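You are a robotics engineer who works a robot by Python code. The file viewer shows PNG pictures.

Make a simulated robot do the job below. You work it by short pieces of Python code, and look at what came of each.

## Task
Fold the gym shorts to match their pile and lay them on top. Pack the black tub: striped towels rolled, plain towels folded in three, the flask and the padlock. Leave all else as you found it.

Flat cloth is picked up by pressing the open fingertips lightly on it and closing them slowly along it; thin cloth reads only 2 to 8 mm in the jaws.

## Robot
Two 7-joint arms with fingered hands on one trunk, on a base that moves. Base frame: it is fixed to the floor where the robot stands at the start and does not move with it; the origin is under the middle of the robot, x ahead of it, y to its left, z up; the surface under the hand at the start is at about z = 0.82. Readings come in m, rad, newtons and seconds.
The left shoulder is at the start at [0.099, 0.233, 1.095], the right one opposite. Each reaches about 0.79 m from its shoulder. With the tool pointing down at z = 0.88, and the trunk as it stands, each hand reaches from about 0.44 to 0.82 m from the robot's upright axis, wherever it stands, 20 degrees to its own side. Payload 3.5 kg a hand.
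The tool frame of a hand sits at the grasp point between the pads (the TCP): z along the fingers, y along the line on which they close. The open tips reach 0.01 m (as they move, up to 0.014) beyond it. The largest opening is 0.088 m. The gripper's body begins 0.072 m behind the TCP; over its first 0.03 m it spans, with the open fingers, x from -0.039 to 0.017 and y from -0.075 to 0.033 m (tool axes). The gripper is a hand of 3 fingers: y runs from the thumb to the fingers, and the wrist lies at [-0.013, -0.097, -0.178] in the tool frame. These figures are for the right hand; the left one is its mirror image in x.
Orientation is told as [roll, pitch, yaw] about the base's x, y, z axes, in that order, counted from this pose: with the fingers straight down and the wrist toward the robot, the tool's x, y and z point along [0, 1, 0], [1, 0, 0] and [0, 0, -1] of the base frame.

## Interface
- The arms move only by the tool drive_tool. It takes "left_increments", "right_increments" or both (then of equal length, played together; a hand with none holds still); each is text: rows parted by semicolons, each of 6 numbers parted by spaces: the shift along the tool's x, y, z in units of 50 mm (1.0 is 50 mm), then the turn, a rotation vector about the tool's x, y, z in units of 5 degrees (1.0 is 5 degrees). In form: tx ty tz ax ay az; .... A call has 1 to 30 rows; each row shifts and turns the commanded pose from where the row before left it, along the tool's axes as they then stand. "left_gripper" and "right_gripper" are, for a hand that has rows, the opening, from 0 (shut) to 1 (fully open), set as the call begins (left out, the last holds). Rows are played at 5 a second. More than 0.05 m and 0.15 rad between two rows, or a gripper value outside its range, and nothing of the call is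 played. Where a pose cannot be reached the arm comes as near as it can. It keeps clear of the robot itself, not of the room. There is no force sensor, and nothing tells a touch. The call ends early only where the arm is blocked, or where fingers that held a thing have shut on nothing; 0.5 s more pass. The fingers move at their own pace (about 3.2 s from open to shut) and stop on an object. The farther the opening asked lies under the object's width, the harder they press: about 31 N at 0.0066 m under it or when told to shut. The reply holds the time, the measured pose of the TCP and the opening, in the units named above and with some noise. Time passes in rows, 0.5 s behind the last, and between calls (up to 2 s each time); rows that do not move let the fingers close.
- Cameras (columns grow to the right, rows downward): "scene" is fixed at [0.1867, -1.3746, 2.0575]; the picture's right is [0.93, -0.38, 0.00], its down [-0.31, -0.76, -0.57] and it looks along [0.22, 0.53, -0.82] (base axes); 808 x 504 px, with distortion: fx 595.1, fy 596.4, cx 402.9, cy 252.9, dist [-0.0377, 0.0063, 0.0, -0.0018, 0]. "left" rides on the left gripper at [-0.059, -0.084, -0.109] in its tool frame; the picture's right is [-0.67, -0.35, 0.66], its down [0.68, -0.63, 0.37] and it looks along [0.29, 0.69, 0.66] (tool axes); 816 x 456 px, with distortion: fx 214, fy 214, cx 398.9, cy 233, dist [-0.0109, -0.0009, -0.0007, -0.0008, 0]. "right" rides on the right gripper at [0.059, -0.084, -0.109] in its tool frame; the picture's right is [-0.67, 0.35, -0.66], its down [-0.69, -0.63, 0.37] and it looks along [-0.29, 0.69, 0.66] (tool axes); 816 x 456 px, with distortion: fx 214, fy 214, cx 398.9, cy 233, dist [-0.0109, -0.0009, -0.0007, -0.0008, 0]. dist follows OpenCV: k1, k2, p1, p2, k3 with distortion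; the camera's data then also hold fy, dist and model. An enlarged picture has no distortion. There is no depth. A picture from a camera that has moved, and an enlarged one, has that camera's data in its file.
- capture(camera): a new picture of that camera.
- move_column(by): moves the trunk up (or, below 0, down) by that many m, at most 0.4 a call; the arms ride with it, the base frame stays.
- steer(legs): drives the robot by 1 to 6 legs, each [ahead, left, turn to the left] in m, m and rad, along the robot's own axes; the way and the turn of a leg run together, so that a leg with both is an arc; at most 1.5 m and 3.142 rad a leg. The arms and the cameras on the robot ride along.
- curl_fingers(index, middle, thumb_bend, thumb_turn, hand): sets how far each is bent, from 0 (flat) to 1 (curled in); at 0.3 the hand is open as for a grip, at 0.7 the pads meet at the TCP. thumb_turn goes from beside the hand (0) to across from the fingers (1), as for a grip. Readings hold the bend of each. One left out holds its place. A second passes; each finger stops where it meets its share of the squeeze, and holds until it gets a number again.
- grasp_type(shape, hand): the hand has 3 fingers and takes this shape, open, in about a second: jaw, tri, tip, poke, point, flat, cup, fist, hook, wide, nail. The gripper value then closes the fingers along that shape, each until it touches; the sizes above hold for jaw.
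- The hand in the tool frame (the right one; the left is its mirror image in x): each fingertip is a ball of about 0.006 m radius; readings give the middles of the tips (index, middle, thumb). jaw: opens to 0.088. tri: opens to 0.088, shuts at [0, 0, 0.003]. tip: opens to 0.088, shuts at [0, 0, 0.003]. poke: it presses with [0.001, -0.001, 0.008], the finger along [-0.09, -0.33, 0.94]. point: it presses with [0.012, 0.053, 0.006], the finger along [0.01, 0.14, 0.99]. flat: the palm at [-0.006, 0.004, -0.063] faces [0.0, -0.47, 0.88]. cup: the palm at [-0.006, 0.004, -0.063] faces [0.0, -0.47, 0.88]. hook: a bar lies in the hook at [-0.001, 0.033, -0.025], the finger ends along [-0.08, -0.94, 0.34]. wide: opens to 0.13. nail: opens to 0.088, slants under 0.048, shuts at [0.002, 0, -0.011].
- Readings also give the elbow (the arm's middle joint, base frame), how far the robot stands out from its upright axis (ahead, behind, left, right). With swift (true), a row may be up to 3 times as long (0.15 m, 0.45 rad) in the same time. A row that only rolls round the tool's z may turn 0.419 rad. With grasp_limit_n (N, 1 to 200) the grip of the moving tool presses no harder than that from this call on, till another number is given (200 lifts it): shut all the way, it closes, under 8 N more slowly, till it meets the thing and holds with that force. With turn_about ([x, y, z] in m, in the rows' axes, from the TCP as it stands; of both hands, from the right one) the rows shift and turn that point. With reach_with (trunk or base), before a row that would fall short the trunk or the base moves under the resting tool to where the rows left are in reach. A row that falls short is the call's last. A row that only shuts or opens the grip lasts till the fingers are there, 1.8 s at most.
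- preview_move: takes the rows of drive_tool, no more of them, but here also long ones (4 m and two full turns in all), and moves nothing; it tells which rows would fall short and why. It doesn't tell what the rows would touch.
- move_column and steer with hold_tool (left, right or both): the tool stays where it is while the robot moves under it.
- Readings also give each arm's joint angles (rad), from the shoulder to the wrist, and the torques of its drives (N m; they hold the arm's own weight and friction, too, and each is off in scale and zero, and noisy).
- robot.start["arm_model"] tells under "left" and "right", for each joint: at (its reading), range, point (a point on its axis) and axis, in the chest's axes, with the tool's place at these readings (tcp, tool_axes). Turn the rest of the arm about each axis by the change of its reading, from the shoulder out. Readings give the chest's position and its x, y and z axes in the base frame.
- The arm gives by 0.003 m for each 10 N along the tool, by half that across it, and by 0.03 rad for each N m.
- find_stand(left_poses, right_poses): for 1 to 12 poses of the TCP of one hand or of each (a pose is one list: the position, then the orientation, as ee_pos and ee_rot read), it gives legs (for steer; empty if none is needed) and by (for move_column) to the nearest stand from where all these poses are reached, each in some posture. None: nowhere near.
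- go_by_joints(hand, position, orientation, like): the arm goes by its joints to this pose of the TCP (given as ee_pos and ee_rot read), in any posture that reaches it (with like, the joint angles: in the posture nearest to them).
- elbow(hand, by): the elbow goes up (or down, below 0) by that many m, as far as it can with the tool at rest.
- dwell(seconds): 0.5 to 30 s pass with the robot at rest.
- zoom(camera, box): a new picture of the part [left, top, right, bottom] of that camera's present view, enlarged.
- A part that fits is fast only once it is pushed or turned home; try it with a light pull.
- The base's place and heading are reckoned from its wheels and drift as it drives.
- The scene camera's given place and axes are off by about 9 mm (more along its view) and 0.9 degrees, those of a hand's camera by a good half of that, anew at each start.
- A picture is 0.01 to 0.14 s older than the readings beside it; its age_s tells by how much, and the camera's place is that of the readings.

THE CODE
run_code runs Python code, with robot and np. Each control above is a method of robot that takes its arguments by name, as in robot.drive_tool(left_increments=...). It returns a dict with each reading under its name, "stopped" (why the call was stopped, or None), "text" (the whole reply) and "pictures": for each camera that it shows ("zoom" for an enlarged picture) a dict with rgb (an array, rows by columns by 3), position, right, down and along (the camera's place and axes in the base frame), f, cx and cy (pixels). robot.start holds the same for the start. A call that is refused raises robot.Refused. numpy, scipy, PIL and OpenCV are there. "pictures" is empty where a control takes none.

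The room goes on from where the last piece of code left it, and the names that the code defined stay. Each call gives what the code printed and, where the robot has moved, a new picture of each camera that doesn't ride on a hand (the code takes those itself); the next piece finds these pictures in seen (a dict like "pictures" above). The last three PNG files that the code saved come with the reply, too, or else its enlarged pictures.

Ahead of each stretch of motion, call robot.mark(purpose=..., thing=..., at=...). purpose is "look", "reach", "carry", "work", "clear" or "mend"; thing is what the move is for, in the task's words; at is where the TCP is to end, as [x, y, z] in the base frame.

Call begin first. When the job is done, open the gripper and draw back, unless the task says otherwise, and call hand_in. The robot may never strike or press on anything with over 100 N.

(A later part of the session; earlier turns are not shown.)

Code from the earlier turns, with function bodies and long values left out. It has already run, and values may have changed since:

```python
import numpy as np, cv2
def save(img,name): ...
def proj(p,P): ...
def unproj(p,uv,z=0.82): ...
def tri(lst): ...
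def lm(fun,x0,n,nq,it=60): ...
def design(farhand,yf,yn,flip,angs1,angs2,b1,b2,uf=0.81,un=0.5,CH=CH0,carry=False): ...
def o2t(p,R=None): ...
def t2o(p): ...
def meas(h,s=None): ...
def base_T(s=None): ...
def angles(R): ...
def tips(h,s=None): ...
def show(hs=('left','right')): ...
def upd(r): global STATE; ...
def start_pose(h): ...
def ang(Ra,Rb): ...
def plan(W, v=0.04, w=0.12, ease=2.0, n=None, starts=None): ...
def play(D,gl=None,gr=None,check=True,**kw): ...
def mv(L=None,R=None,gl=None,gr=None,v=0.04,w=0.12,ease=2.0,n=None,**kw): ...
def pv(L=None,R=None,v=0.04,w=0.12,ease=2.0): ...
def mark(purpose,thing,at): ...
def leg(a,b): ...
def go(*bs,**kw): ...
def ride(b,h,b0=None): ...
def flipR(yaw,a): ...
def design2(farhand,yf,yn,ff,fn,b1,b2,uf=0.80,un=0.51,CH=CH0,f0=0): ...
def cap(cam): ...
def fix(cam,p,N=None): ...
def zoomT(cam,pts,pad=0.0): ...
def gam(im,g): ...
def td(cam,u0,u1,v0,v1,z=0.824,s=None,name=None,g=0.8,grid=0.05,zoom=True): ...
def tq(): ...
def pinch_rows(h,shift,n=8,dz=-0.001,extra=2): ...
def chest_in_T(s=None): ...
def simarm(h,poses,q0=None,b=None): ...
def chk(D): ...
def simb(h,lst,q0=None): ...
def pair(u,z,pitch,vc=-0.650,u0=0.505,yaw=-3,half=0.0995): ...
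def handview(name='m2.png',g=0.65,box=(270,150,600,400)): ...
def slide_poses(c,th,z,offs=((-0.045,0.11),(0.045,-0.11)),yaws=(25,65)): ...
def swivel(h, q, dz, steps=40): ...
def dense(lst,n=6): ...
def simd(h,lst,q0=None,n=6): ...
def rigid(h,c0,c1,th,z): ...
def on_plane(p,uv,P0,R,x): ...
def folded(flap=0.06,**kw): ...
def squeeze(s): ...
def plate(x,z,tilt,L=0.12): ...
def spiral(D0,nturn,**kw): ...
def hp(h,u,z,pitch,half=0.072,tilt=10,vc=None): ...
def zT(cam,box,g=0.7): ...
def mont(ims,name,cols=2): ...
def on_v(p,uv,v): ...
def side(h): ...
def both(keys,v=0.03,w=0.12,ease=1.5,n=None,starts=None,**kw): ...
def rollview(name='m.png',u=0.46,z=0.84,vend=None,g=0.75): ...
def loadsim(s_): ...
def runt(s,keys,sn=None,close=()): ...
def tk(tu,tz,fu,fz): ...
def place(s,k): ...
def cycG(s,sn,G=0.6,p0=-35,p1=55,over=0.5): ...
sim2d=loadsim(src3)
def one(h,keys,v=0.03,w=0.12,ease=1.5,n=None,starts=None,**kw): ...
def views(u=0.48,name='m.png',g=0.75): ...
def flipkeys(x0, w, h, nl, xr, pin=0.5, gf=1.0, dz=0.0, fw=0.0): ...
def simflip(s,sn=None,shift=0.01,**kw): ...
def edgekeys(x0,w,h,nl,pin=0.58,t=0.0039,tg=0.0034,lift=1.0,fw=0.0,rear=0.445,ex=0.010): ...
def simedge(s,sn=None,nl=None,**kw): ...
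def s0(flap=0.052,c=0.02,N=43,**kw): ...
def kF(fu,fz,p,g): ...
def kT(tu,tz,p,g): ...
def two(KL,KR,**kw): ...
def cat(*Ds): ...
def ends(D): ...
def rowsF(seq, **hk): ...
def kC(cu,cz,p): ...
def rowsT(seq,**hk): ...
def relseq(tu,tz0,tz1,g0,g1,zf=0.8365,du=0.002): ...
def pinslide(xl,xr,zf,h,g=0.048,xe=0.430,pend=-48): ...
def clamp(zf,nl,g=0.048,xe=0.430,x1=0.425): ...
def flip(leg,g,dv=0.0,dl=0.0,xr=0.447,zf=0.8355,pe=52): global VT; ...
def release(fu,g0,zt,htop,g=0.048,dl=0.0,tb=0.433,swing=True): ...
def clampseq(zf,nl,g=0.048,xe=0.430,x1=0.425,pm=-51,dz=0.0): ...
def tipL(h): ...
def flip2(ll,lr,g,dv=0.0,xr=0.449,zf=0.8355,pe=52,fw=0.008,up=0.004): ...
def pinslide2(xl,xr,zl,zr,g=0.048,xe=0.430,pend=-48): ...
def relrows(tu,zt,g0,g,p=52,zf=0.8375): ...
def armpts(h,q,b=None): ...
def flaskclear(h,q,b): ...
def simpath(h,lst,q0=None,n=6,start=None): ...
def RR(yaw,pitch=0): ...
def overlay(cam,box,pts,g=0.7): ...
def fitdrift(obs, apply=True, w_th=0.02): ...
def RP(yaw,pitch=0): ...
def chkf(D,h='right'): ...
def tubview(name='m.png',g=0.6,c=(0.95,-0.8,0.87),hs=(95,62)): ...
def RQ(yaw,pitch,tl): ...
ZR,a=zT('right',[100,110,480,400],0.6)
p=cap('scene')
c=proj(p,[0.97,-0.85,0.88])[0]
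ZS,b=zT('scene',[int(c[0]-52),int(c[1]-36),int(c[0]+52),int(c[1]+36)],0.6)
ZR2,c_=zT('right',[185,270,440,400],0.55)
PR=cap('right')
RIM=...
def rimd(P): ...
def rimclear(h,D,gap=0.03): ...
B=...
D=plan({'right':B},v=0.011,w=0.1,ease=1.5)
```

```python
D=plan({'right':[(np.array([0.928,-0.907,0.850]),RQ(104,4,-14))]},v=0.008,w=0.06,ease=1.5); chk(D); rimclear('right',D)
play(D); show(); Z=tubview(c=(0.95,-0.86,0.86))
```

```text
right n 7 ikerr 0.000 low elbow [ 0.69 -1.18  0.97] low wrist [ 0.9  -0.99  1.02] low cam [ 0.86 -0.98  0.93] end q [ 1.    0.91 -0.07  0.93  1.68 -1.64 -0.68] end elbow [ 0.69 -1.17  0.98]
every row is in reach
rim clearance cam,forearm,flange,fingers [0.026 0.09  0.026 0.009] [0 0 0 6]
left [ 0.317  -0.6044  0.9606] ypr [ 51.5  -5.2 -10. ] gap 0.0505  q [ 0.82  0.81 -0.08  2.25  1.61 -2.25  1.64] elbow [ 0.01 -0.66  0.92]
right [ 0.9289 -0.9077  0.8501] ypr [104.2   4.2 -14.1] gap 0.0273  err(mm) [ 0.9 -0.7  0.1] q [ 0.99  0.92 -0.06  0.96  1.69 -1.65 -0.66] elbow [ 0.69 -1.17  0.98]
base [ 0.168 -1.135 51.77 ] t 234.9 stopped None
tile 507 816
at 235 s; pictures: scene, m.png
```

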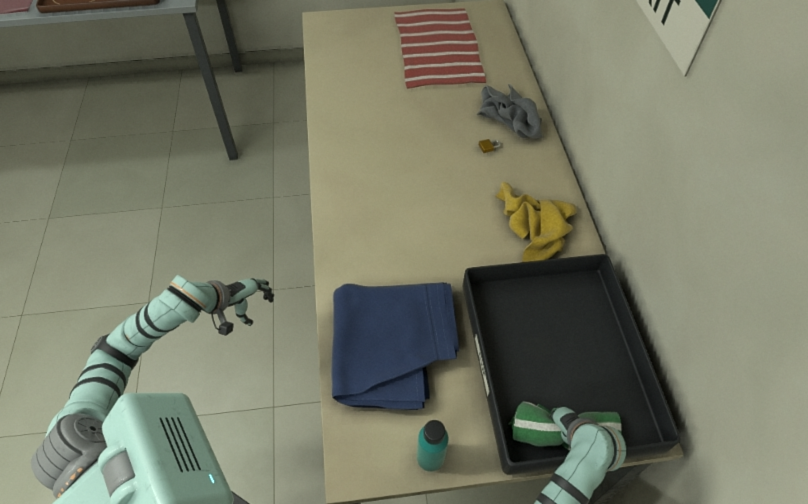

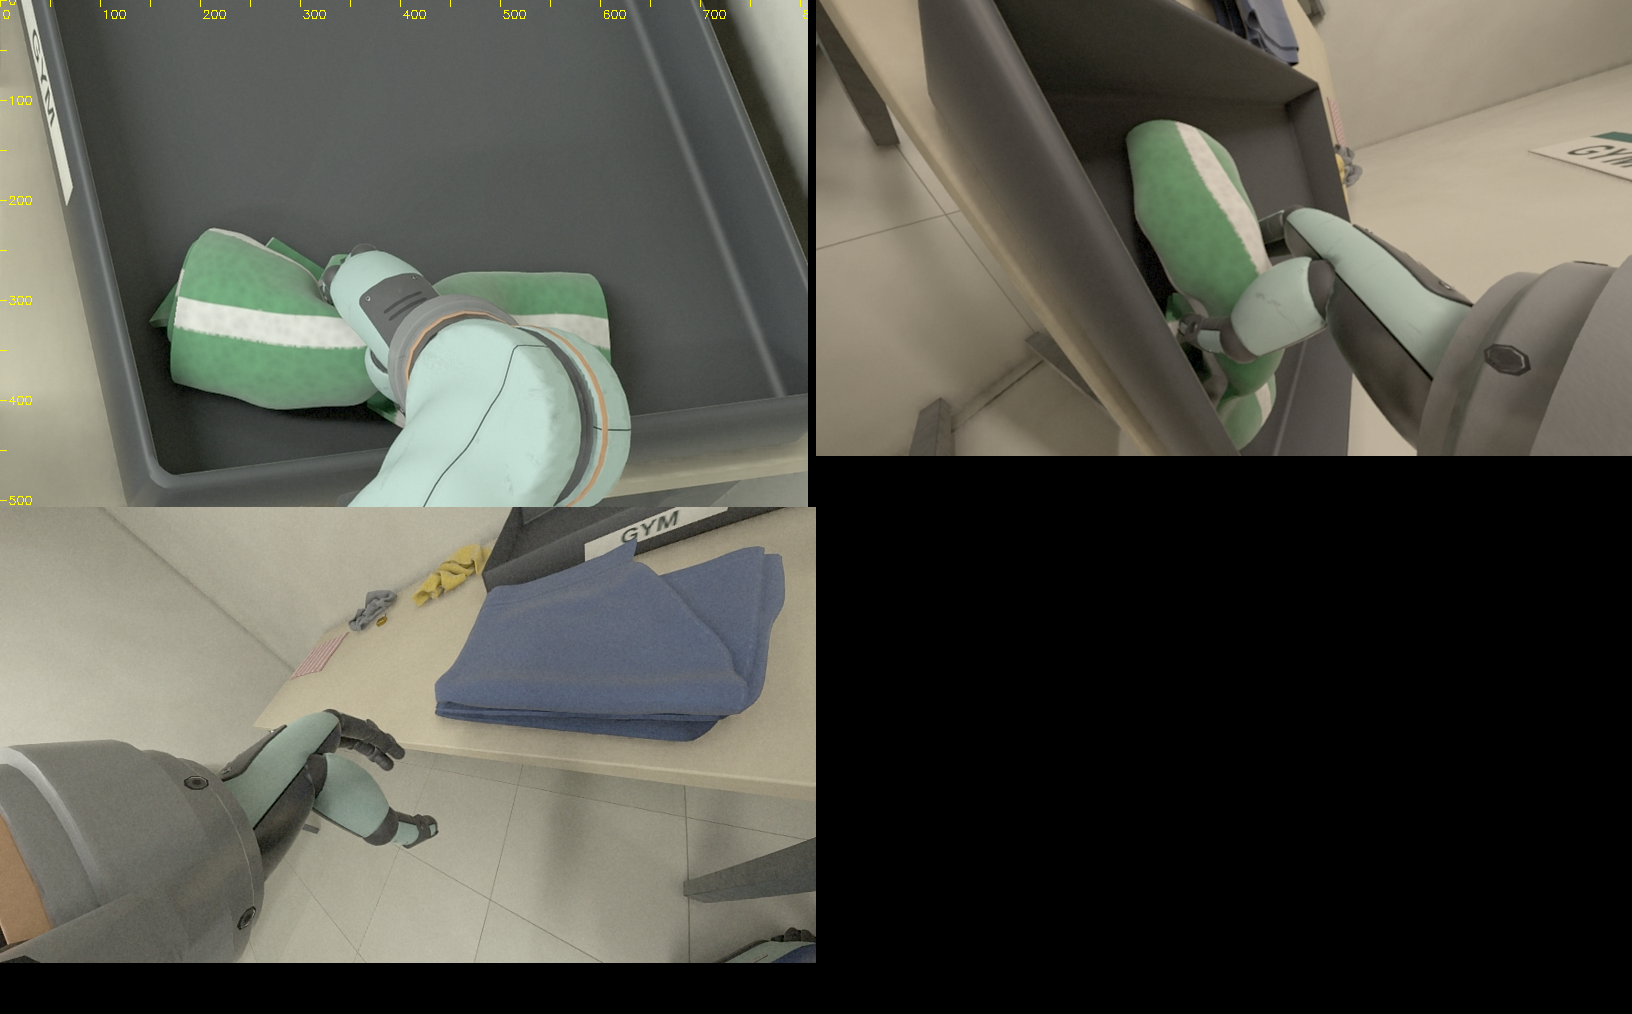

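```python
D1=plan({'right':[(np.array([0.927,-0.898,0.852]),RQ(100,4,-14))]},n=8)
D2=plan({'right':[(np.array([0.925,-0.898,0.91]),RQ(96,2,-14)),(np.array([0.90,-0.90,0.99]),RQ(88,0,-14))]},v=0.025,ease=1.5,starts=ends(D1))
D=cat(D1,D2); chk(D); rimclear('right',D,gap=0.078)
mark('clear','green striped towel',[0.90,-0.90,0.99]); play(D,gr=0.080/0.13); show(); Z=tubview(c=(0.95,-0.86,0.86))
```

```text
right n 16 ikerr 0.000 low elbow [ 0.69 -1.17  0.98] low wrist [ 0.92 -1.    1.03] low cam [ 0.87 -1.    0.95] end q [ 1.07  1.07 -0.09  1.27  1.72 -1.78 -0.04] end elbow [ 0.71 -1.19  1.02]
every row is in reach
rim clearance cam,forearm,flange,fingers [0.044 0.099 0.03  0.005] [7 7 0 0]
left [ 0.3171 -0.6043  0.9605] ypr [ 51.5  -5.2 -10. ] gap 0.0505  q [ 0.82  0.81 -0.08  2.24  1.61 -2.25  1.64] elbow [ 0.01 -0.66  0.92]
right [ 0.9005 -0.9002  0.9908] ypr [ 87.9   0.  -13.7] gap 0.0803  err(mm) [ 0.5 -0.2  0.8] q [ 1.07  1.09 -0.1   1.29  1.74 -1.78 -0.02] elbow [ 0.71 -1.19  1.03]
base [ 0.168 -1.135 51.77 ] t 238.5 stopped None
tile 507 816
at 238 s; pictures: scene, m.png
```

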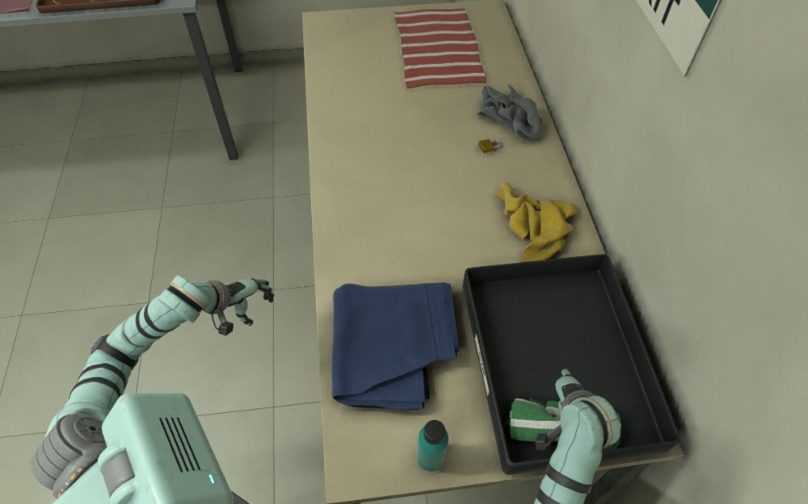

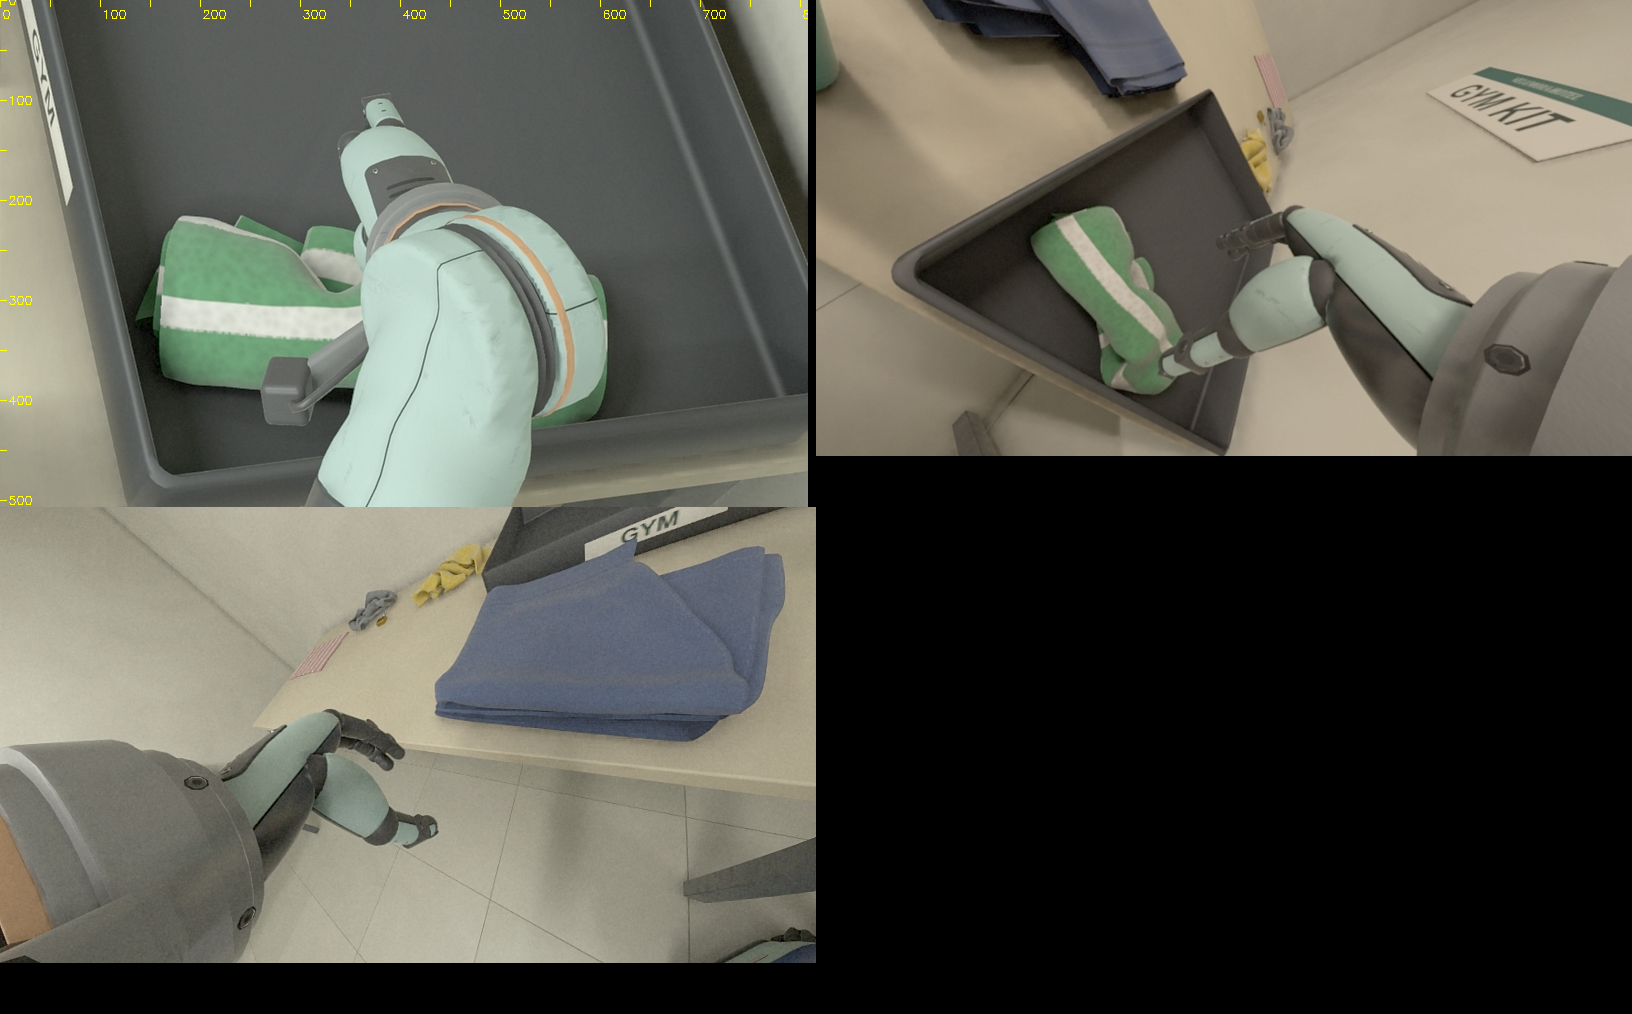

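```python
ZR,a=zT('right',[170,190,420,410],0.6)
im=td('right',0.77,1.15,-1.0,-0.76,z=0.85,s=2200,g=0.6,name='t0.png'); save(a,'m.png')
```

```text
at 238 s; pictures: t0.png, m.png
```

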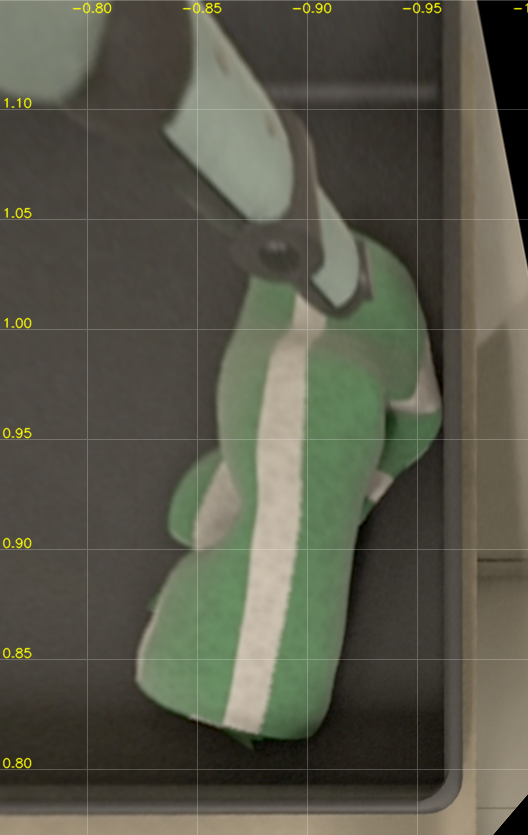

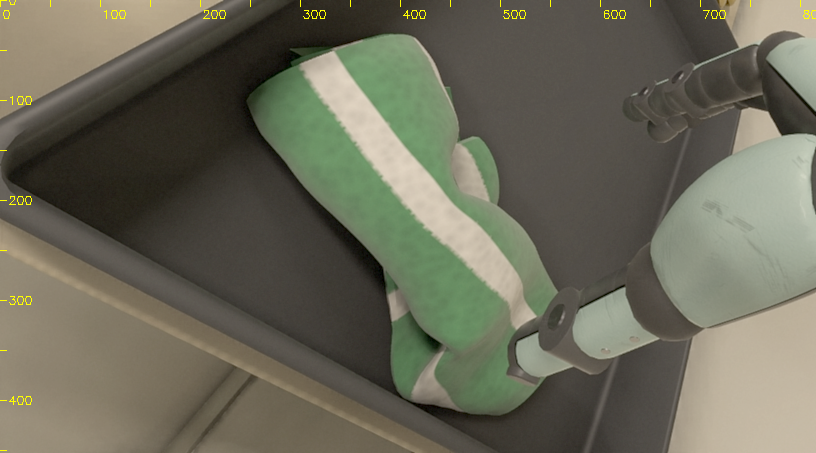

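```python
ZA0=ZR; PA0=cap('right')
P1=(np.array([0.995,-0.903,0.925]),RQ(84,8,-24)); P2=(np.array([1.012,-0.905,0.846]),RQ(84,8,-24))
D=plan({'right':[P1]},v=0.025,ease=1.5); D2=plan({'right':[P2]},v=0.012,starts=ends(D)); chk(cat(D,D2)); rimclear('right',cat(D,D2),gap=0.08)
mark('mend','green striped towel',P2[0]); play(D); show(); Z=tubview(c=(0.95,-0.86,0.86))
```

```text
right n 16 ikerr 0.000 low elbow [ 0.7  -1.12  1.02] low wrist [ 0.94 -0.97  1.03] low cam [ 0.91 -0.97  0.93] end q [ 1.23  0.87 -0.22  0.53  1.28 -1.24 -0.71] end elbow [ 0.7  -1.12  1.02]
every row is in reach
rim clearance cam,forearm,flange,fingers [0.024 0.092 0.033 0.005] [15 15 15 15]
left [ 0.3169 -0.6044  0.9606] ypr [ 51.5  -5.2 -10. ] gap 0.0505  q [ 0.82  0.81 -0.08  2.25  1.61 -2.25  1.64] elbow [ 0.01 -0.66  0.92]
right [ 0.9954 -0.9032  0.9253] ypr [ 83.3   7.9 -23.9] gap 0.0803  err(mm) [ 0.4 -0.2  0.3] q [ 1.23  0.96 -0.21  0.82  1.37 -1.51 -0.44] elbow [ 0.71 -1.14  1.03]
base [ 0.168 -1.135 51.77 ] t 240.9 stopped None
tile 507 816
at 241 s; pictures: scene, m.png
```

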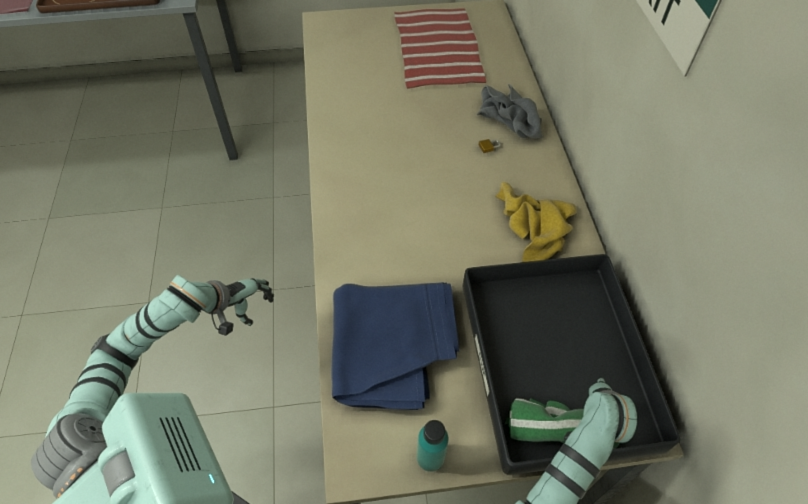

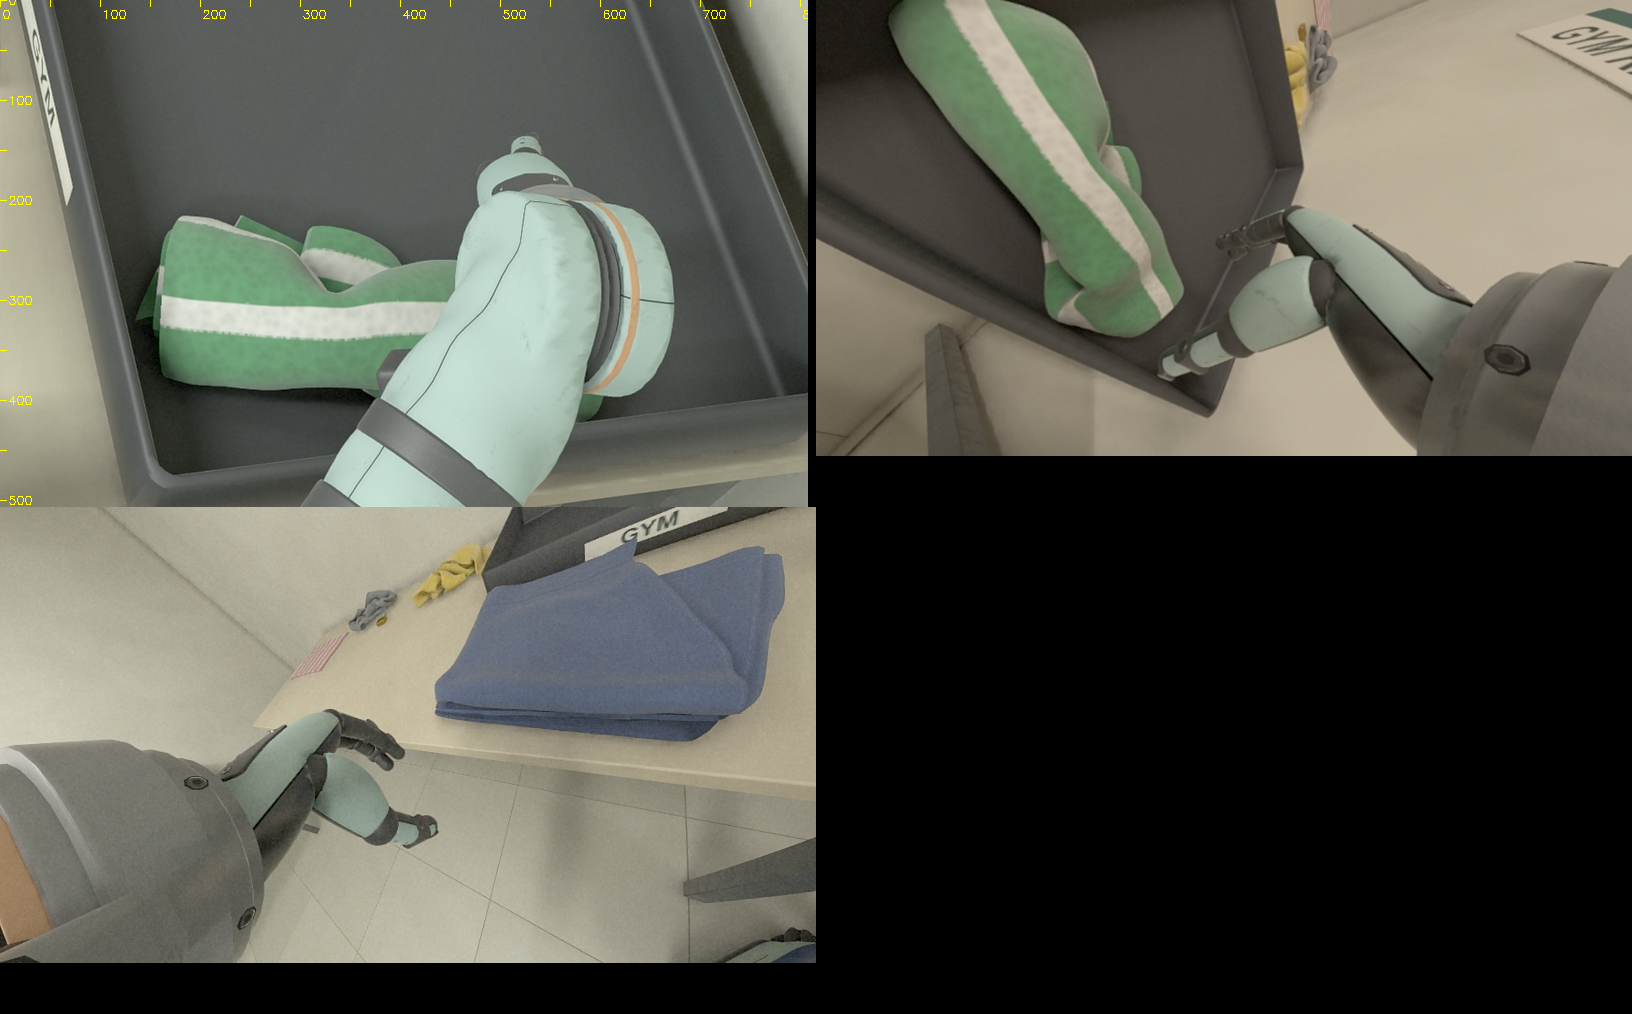

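```python
ZR,a=zT('right',[190,200,420,370],0.6)
im=td('right',0.77,1.15,-1.0,-0.76,z=0.85,s=2200,g=0.6,name='t0.png'); save(a,'m.png')
print(tri([(ZA0,[440,347]),(ZR,[277,243])]))
```

```text
(array([ 0.9429, -0.9434,  0.8839]), [0.002, 0.002])
at 241 s; pictures: t0.png, m.png
```

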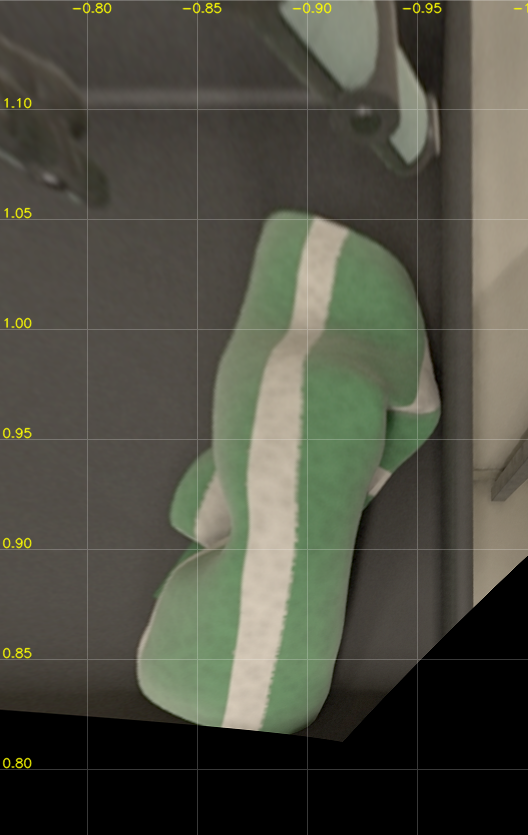

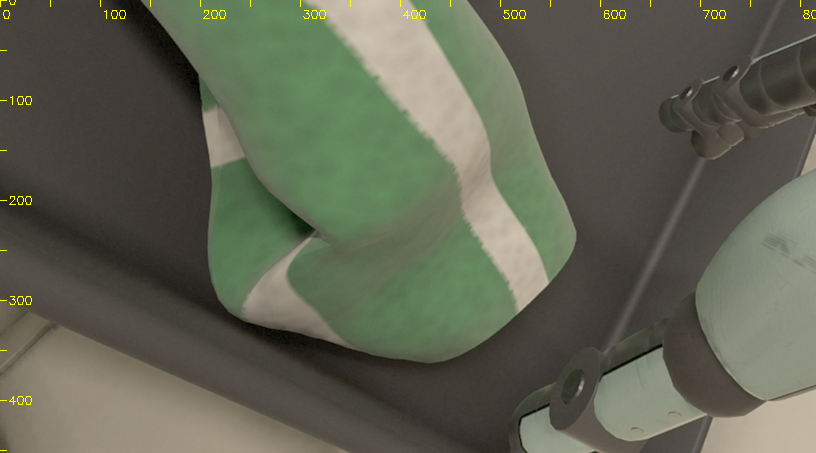

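```python
P2=(np.array([1.008,-0.905,0.8445]),RQ(82,7,-24))
D=plan({'right':[(np.array([1.005,-0.904,0.885]),RQ(82,8,-24)),P2]},v=0.014,ease=1.3); chk(D); assert rimclear('right',D,gap=0.08)>0.002
play(D); print(tips('right').round(3))
D=plan({'right':[(np.array([1.008,-0.903,0.8435]),RQ(82,3,-24))]},n=9); play(D,gr=0.034/0.13,grasp_limit_n=6); show(); print(tips('right').round(3)); Z=tubview(c=(0.95,-0.86,0.86))
```

```text
right n 8 ikerr 0.000 low elbow [ 0.7  -1.13  1.01] low wrist [ 0.94 -0.97  1.02] low cam [ 0.9  -0.96  0.93] end q [ 1.18  0.88 -0.23  0.63  1.28 -1.24 -0.61] end elbow [ 0.7  -1.13  1.01]
every row is in reach
rim clearance cam,forearm,flange,fingers [0.022 0.089 0.031 0.005] [7 7 7 7]
[[ 1.013 -0.862  0.834]
 [ 1.026 -0.861  0.84 ]
 [ 1.004 -0.951  0.848]]
left [ 0.3168 -0.6044  0.9606] ypr [ 51.5  -5.2 -10. ] gap 0.0505  q [ 0.82  0.81 -0.08  2.24  1.61 -2.25  1.64] elbow [ 0.01 -0.66  0.92]
right [ 1.0085 -0.9032  0.8448] ypr [ 81.8   3.1 -24.1] gap 0.0302  err(mm) [ 0.5 -0.2  1.3] q [ 1.11  0.9  -0.19  0.73  1.31 -1.22 -0.6 ] elbow [ 0.7  -1.15  1.  ]
base [ 0.168 -1.135 51.77 ] t 244.8 stopped None
[[ 1.007 -0.885  0.839]
 [ 1.02  -0.886  0.845]
 [ 1.006 -0.923  0.843]]
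tile 507 816
at 245 s; pictures: scene, m.png
```

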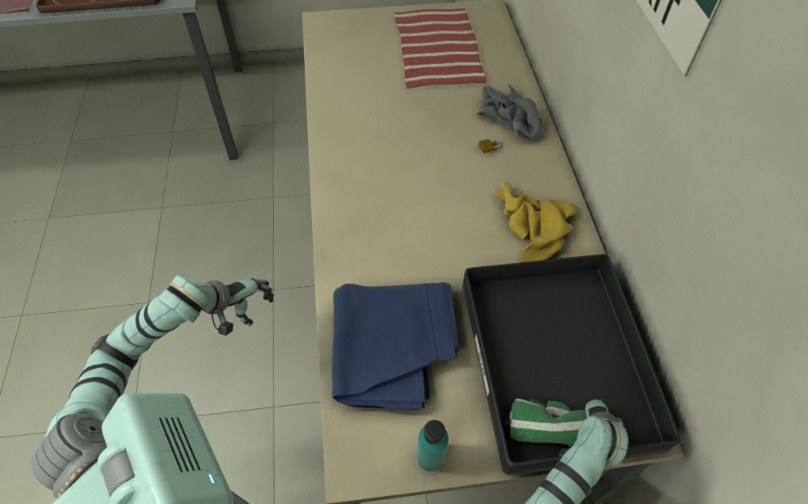

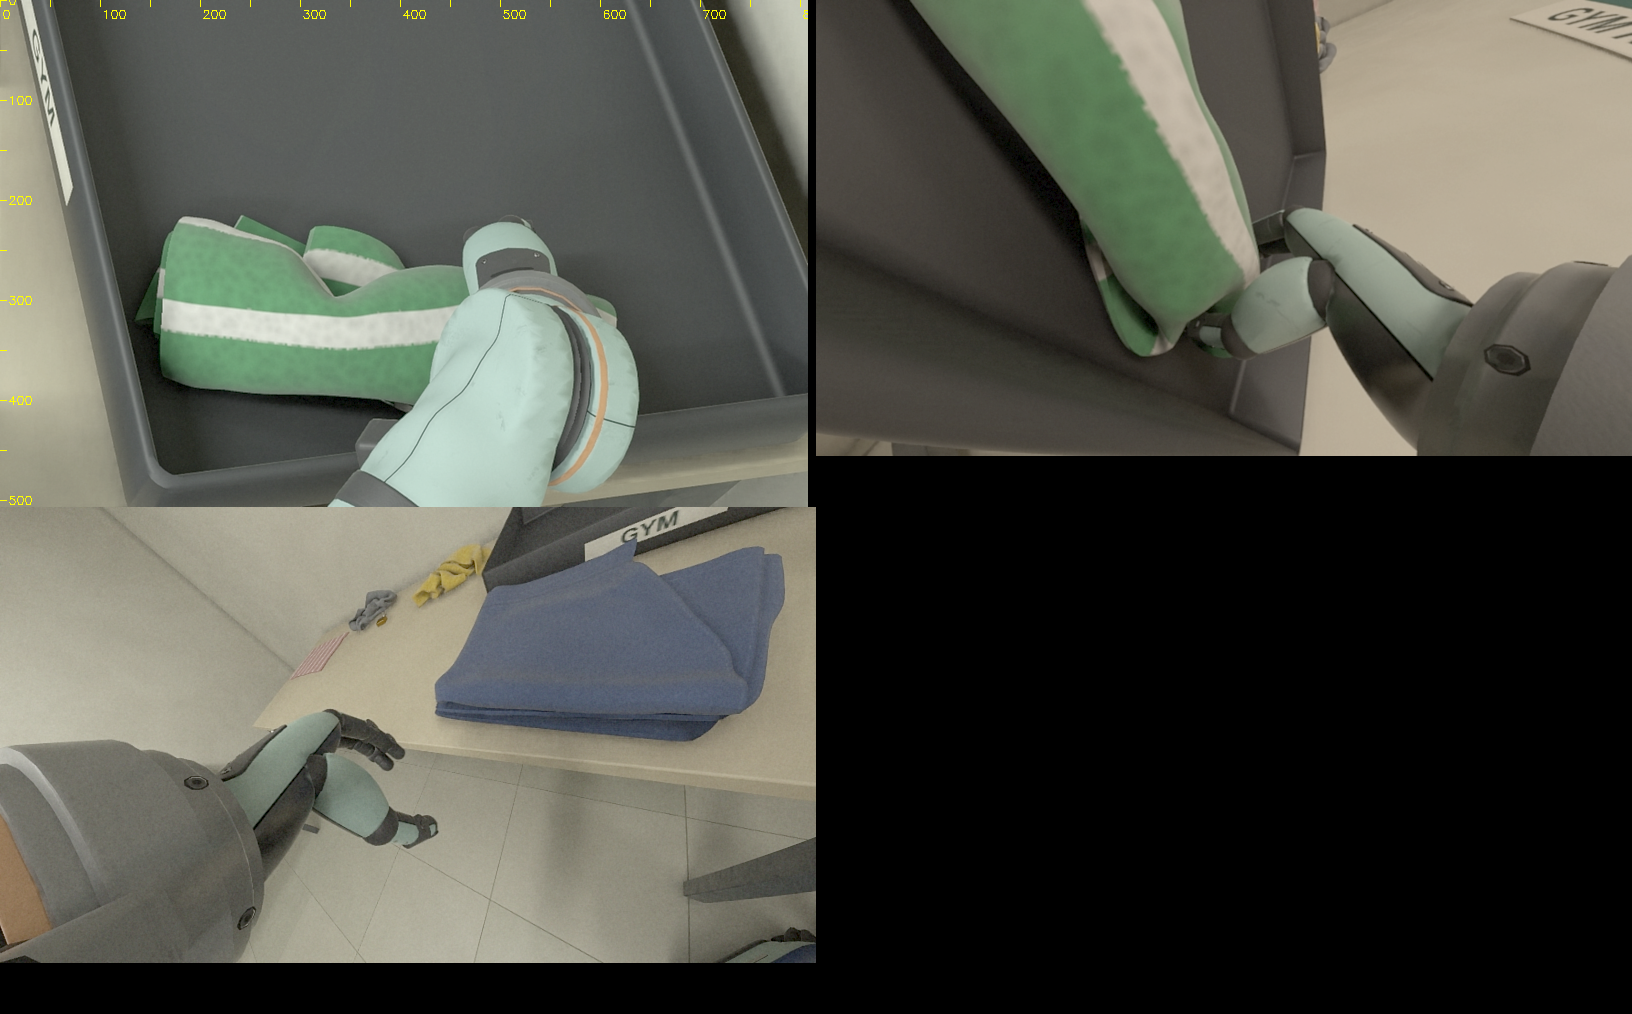

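```python
D=plan({'right':[(np.array([1.018,-0.897,0.89]),RQ(84,0,-36)),(np.array([1.018,-0.865,0.945]),RQ(88,-4,-50))]},v=0.016,ease=1.5); chk(D); chkf(D); assert rimclear('right',D)>0.002
play(D); show(); Z=tubview(c=(0.95,-0.86,0.86))
```

```text
right n 9 ikerr 0.000 low elbow [ 0.7  -1.18  0.99] low wrist [ 0.93 -0.98  1.02] low cam [ 0.9  -0.97  0.93] end q [ 1.03  0.97 -0.2   1.08  1.07 -0.95 -0.67] end elbow [ 0.7  -1.17  0.99]
every row is in reach
flask clearance [0.14 0.15 0.15]
rim clearance cam,forearm,flange,fingers [0.018 0.087 0.029 0.016] [0 0 0 0]
left [ 0.3169 -0.6045  0.9606] ypr [ 51.5  -5.2 -10. ] gap 0.0505  q [ 0.82  0.81 -0.08  2.25  1.61 -2.25  1.64] elbow [ 0.01 -0.66  0.92]
right [ 1.0184 -0.8657  0.9455] ypr [ 90.2  -3.2 -50.1] gap 0.0238  err(mm) [ 0.4 -0.7  0.5] q [ 1.02  0.98 -0.2   1.1   1.07 -0.97 -0.66] elbow [ 0.7  -1.18  0.99]
base [ 0.168 -1.135 51.77 ] t 247.0 stopped None
tile 507 816
at 247 s; pictures: scene, m.png
```

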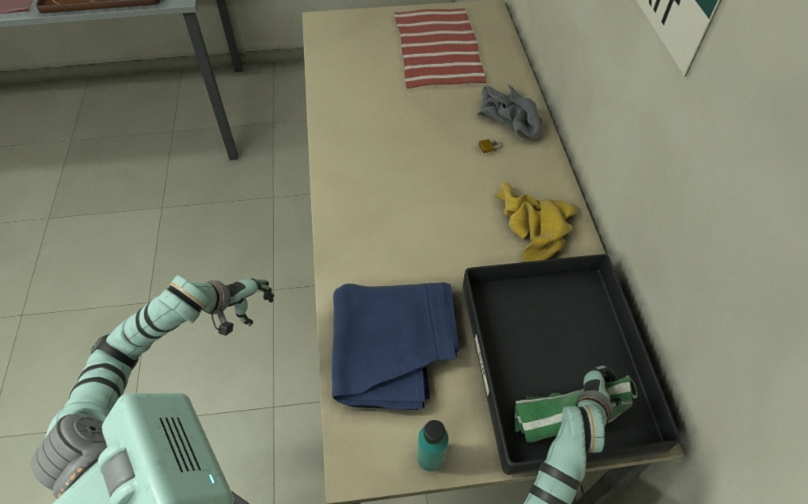

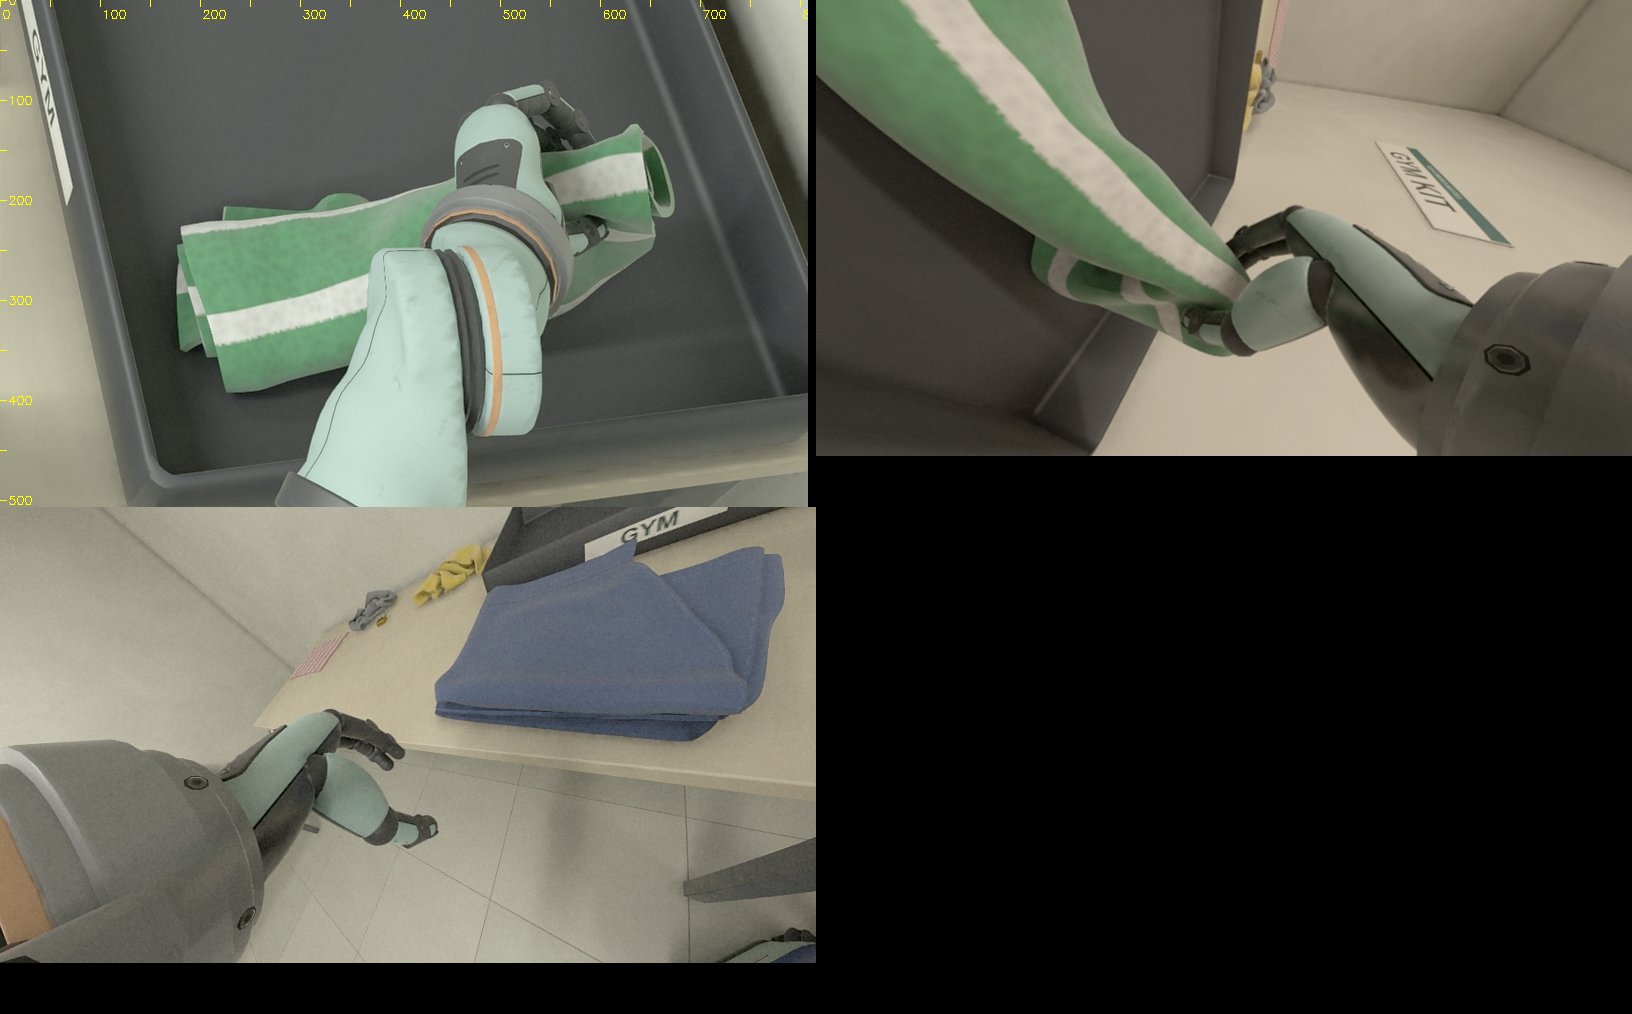

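```python
ZR,a=zT('right',[170,190,450,380],0.55)
p=cap('scene'); c=proj(p,[0.97,-0.85,0.88])[0]; ZS,b=zT('scene',[int(c[0]-66),int(c[1]-40),int(c[0]+70),int(c[1]+40)],0.6)
mont([a,b],'m.png'); PR=cap('right'); print(unproj(PR,[[216,255],[222,280],[250,298]],0.83).round(3)); print(PR['position'])
```

```text
tile 507 816
[[ 1.007 -0.887  0.83 ]
 [ 1.027 -0.894  0.83 ]
 [ 1.062 -0.887  0.83 ]]
[ 0.8932 -0.9402  0.9629]
at 247 s; pictures: m.png
```

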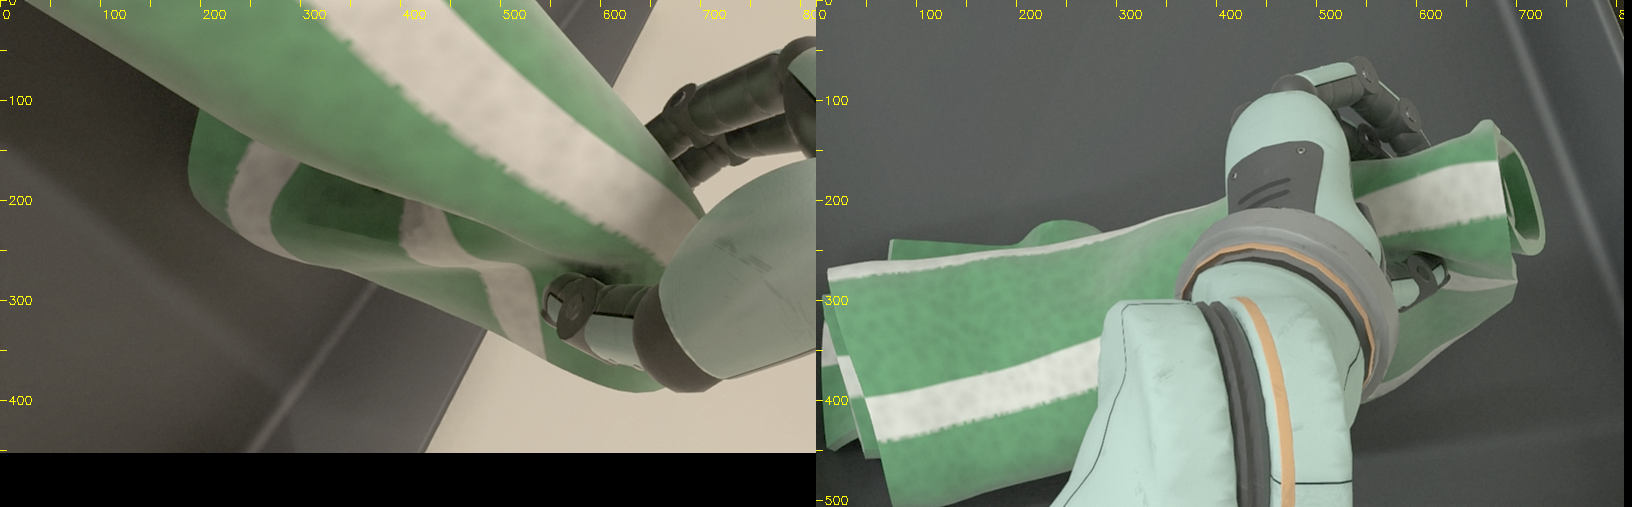

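```python
A=[(np.array([1.000,-0.83,0.980]),RQ(96,-8,-58)),(np.array([0.978,-0.765,0.975]),RQ(106,-14,-56))]
B=[(np.array([0.992,-0.755,0.935]),RQ(108,-16,-50)),(np.array([1.022,-0.805,0.918]),RQ(100,-14,-47)),(np.array([1.040,-0.855,0.900]),RQ(92,-8,-42))]
C=[(np.array([1.050,-0.890,0.872]),RQ(87,0,-36)),(np.array([1.052,-0.906,0.846]),RQ(85,4,-32))]
D1=plan({'right':A},v=0.025,ease=1.5); D2=plan({'right':B},v=0.014,ease=1.5,starts=ends(D1)); D3=plan({'right':C},v=0.011,ease=1.5,starts=ends(D2))
D=cat(D1,D2,D3); chk(D); chkf(D); rimclear('right',D); print(len(D1['right']),len(D2['right']))
```

```text
right n 29 ikerr 0.011 low elbow [ 0.7  -1.17  0.99] low wrist [ 0.96 -0.98  1.01] low cam [ 0.94 -0.97  0.91] end q [ 1.38  0.85 -0.46  0.19  1.51 -0.91 -1.13] end elbow [ 0.69 -1.09  1.05]
every row is in reach
flask clearance [0.14 0.13 0.11 0.09 0.08 0.1  0.1  0.11 0.1  0.11]
rim clearance cam,forearm,flange,fingers [0.005 0.077 0.023 0.013] [28 28 28 28]
7 13
at 247 s; pictures: scene
```

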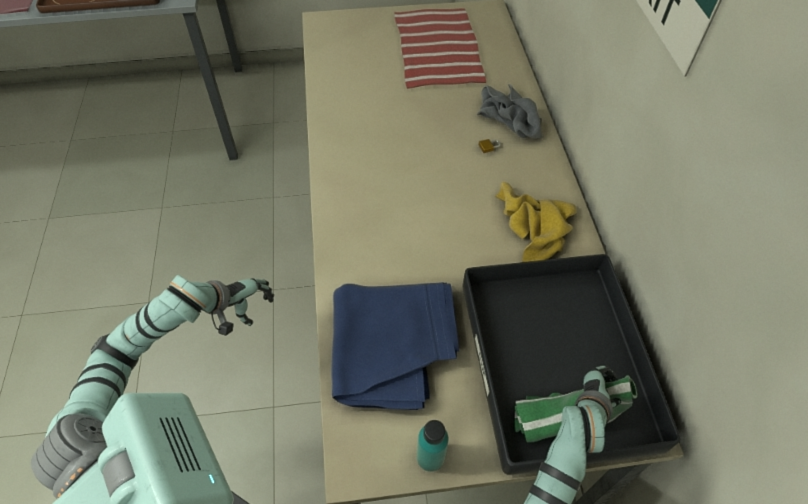

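```python
B=[(np.array([0.990,-0.758,0.935]),RQ(106,-16,-51)),(np.array([1.018,-0.805,0.918]),RQ(99,-14,-48)),(np.array([1.034,-0.855,0.900]),RQ(91,-8,-43))]
D2=plan({'right':B},v=0.014,ease=1.5,starts=ends(D1))
play(cat(D1,D2)); show()
def look2(c=(0.97,-0.85,0.87),box=(100,120,480,400)):
    ZR,a=zT('right',list(box),0.55)
    p=cap('scene'); c=proj(p,list(c))[0]; ZS,b=zT('scene',[int(c[0]-70),int(c[1]-44),int(c[0]+72),int(c[1]+44)],0.6)
    mont([a,b],'m.png'); return ZR,ZS
look2()
```

```text
left [ 0.317  -0.6044  0.9605] ypr [ 51.5  -5.2 -10. ] gap 0.0505  q [ 0.82  0.81 -0.08  2.25  1.61 -2.25  1.64] elbow [ 0.01 -0.66  0.92]
right [ 1.0347 -0.8553  0.9004] ypr [ 94.3  -7.2 -43.2] gap 0.0235  err(mm) [ 0.7 -0.3  0.4] q [ 1.1   0.92 -0.23  0.78  1.4  -0.85 -1.04] elbow [ 0.7  -1.15  1.  ]
base [ 0.168 -1.135 51.77 ] t 251.4 stopped None
tile 507 816
at 251 s; pictures: scene, m.png
```

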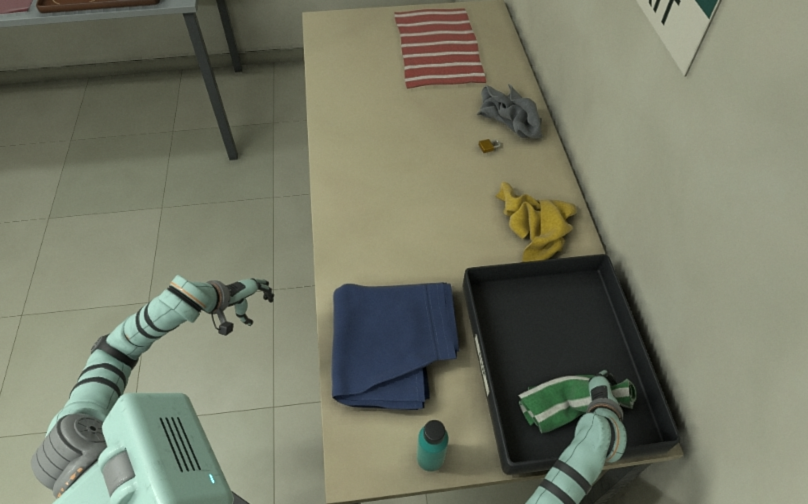

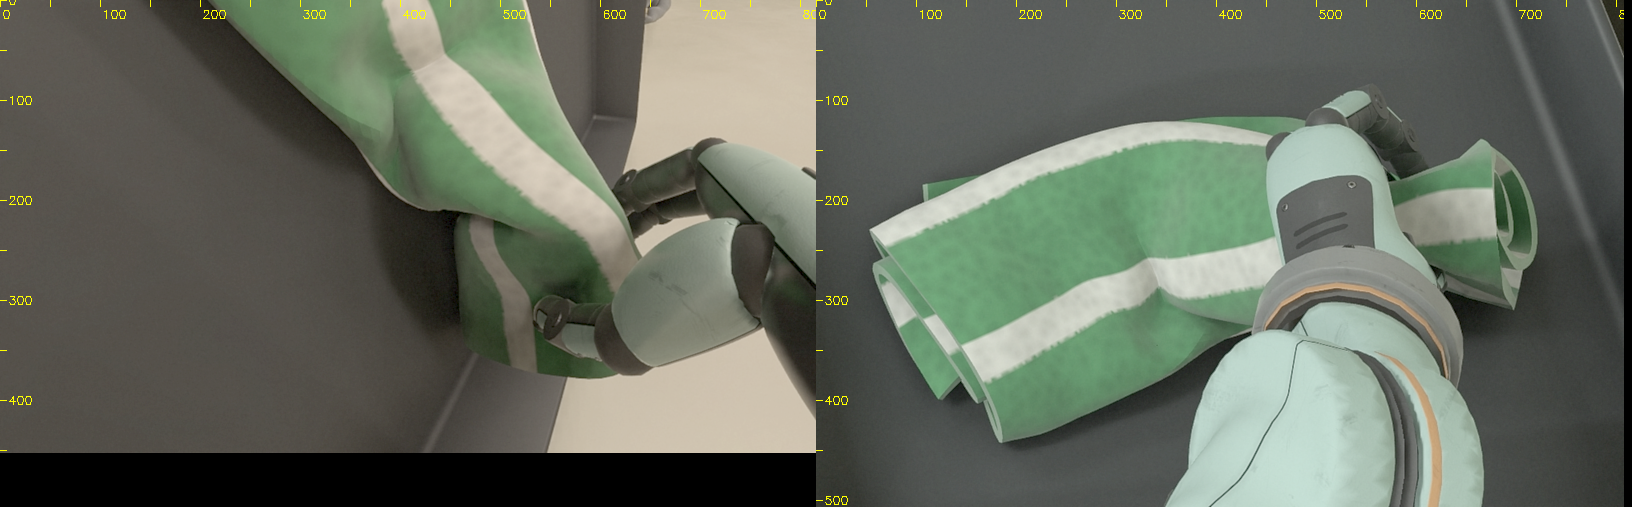

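```python
C=[(np.array([1.052,-0.892,0.880]),RQ(84,2,-41)),(np.array([1.056,-0.908,0.848]),RQ(78,9,-35))]
D=plan({'right':C},v=0.011,ease=1.5); chk(D); print(rimclear('right',D))
assert rimclear('right',D)>0.004
play(D); show(); look2(c=(0.96,-0.87,0.86));
```

```text
right n 9 ikerr 0.003 low elbow [ 0.7  -1.14  1.  ] low wrist [ 0.95 -0.96  1.01] low cam [ 0.93 -0.95  0.92] end q [ 1.41  0.81 -0.46  0.19  1.19 -0.88 -0.85] end elbow [ 0.69 -1.08  1.05]
every row is in reach
rim clearance cam,forearm,flange,fingers [0.009 0.08  0.032 0.018] [8 8 8 8]
0.00910719655108162
rim clearance cam,forearm,flange,fingers [0.009 0.08  0.032 0.018] [8 8 8 8]
left [ 0.3166 -0.6046  0.9605] ypr [ 51.5  -5.2 -10. ] gap 0.0505  q [ 0.82  0.8  -0.08  2.24  1.6  -2.25  1.64] elbow [ 0.01 -0.66  0.92]
right [ 1.0569 -0.9071  0.8515] ypr [ 75.9   8.2 -35.7] gap 0.0235  err(mm) [0.9 0.9 3.5] q [ 1.39  0.82 -0.39  0.24  1.12 -0.91 -0.83] elbow [ 0.69 -1.08  1.05]
base [ 0.168 -1.135 51.77 ] t 253.6 stopped None
tile 507 816
at 254 s; pictures: scene, m.png
```

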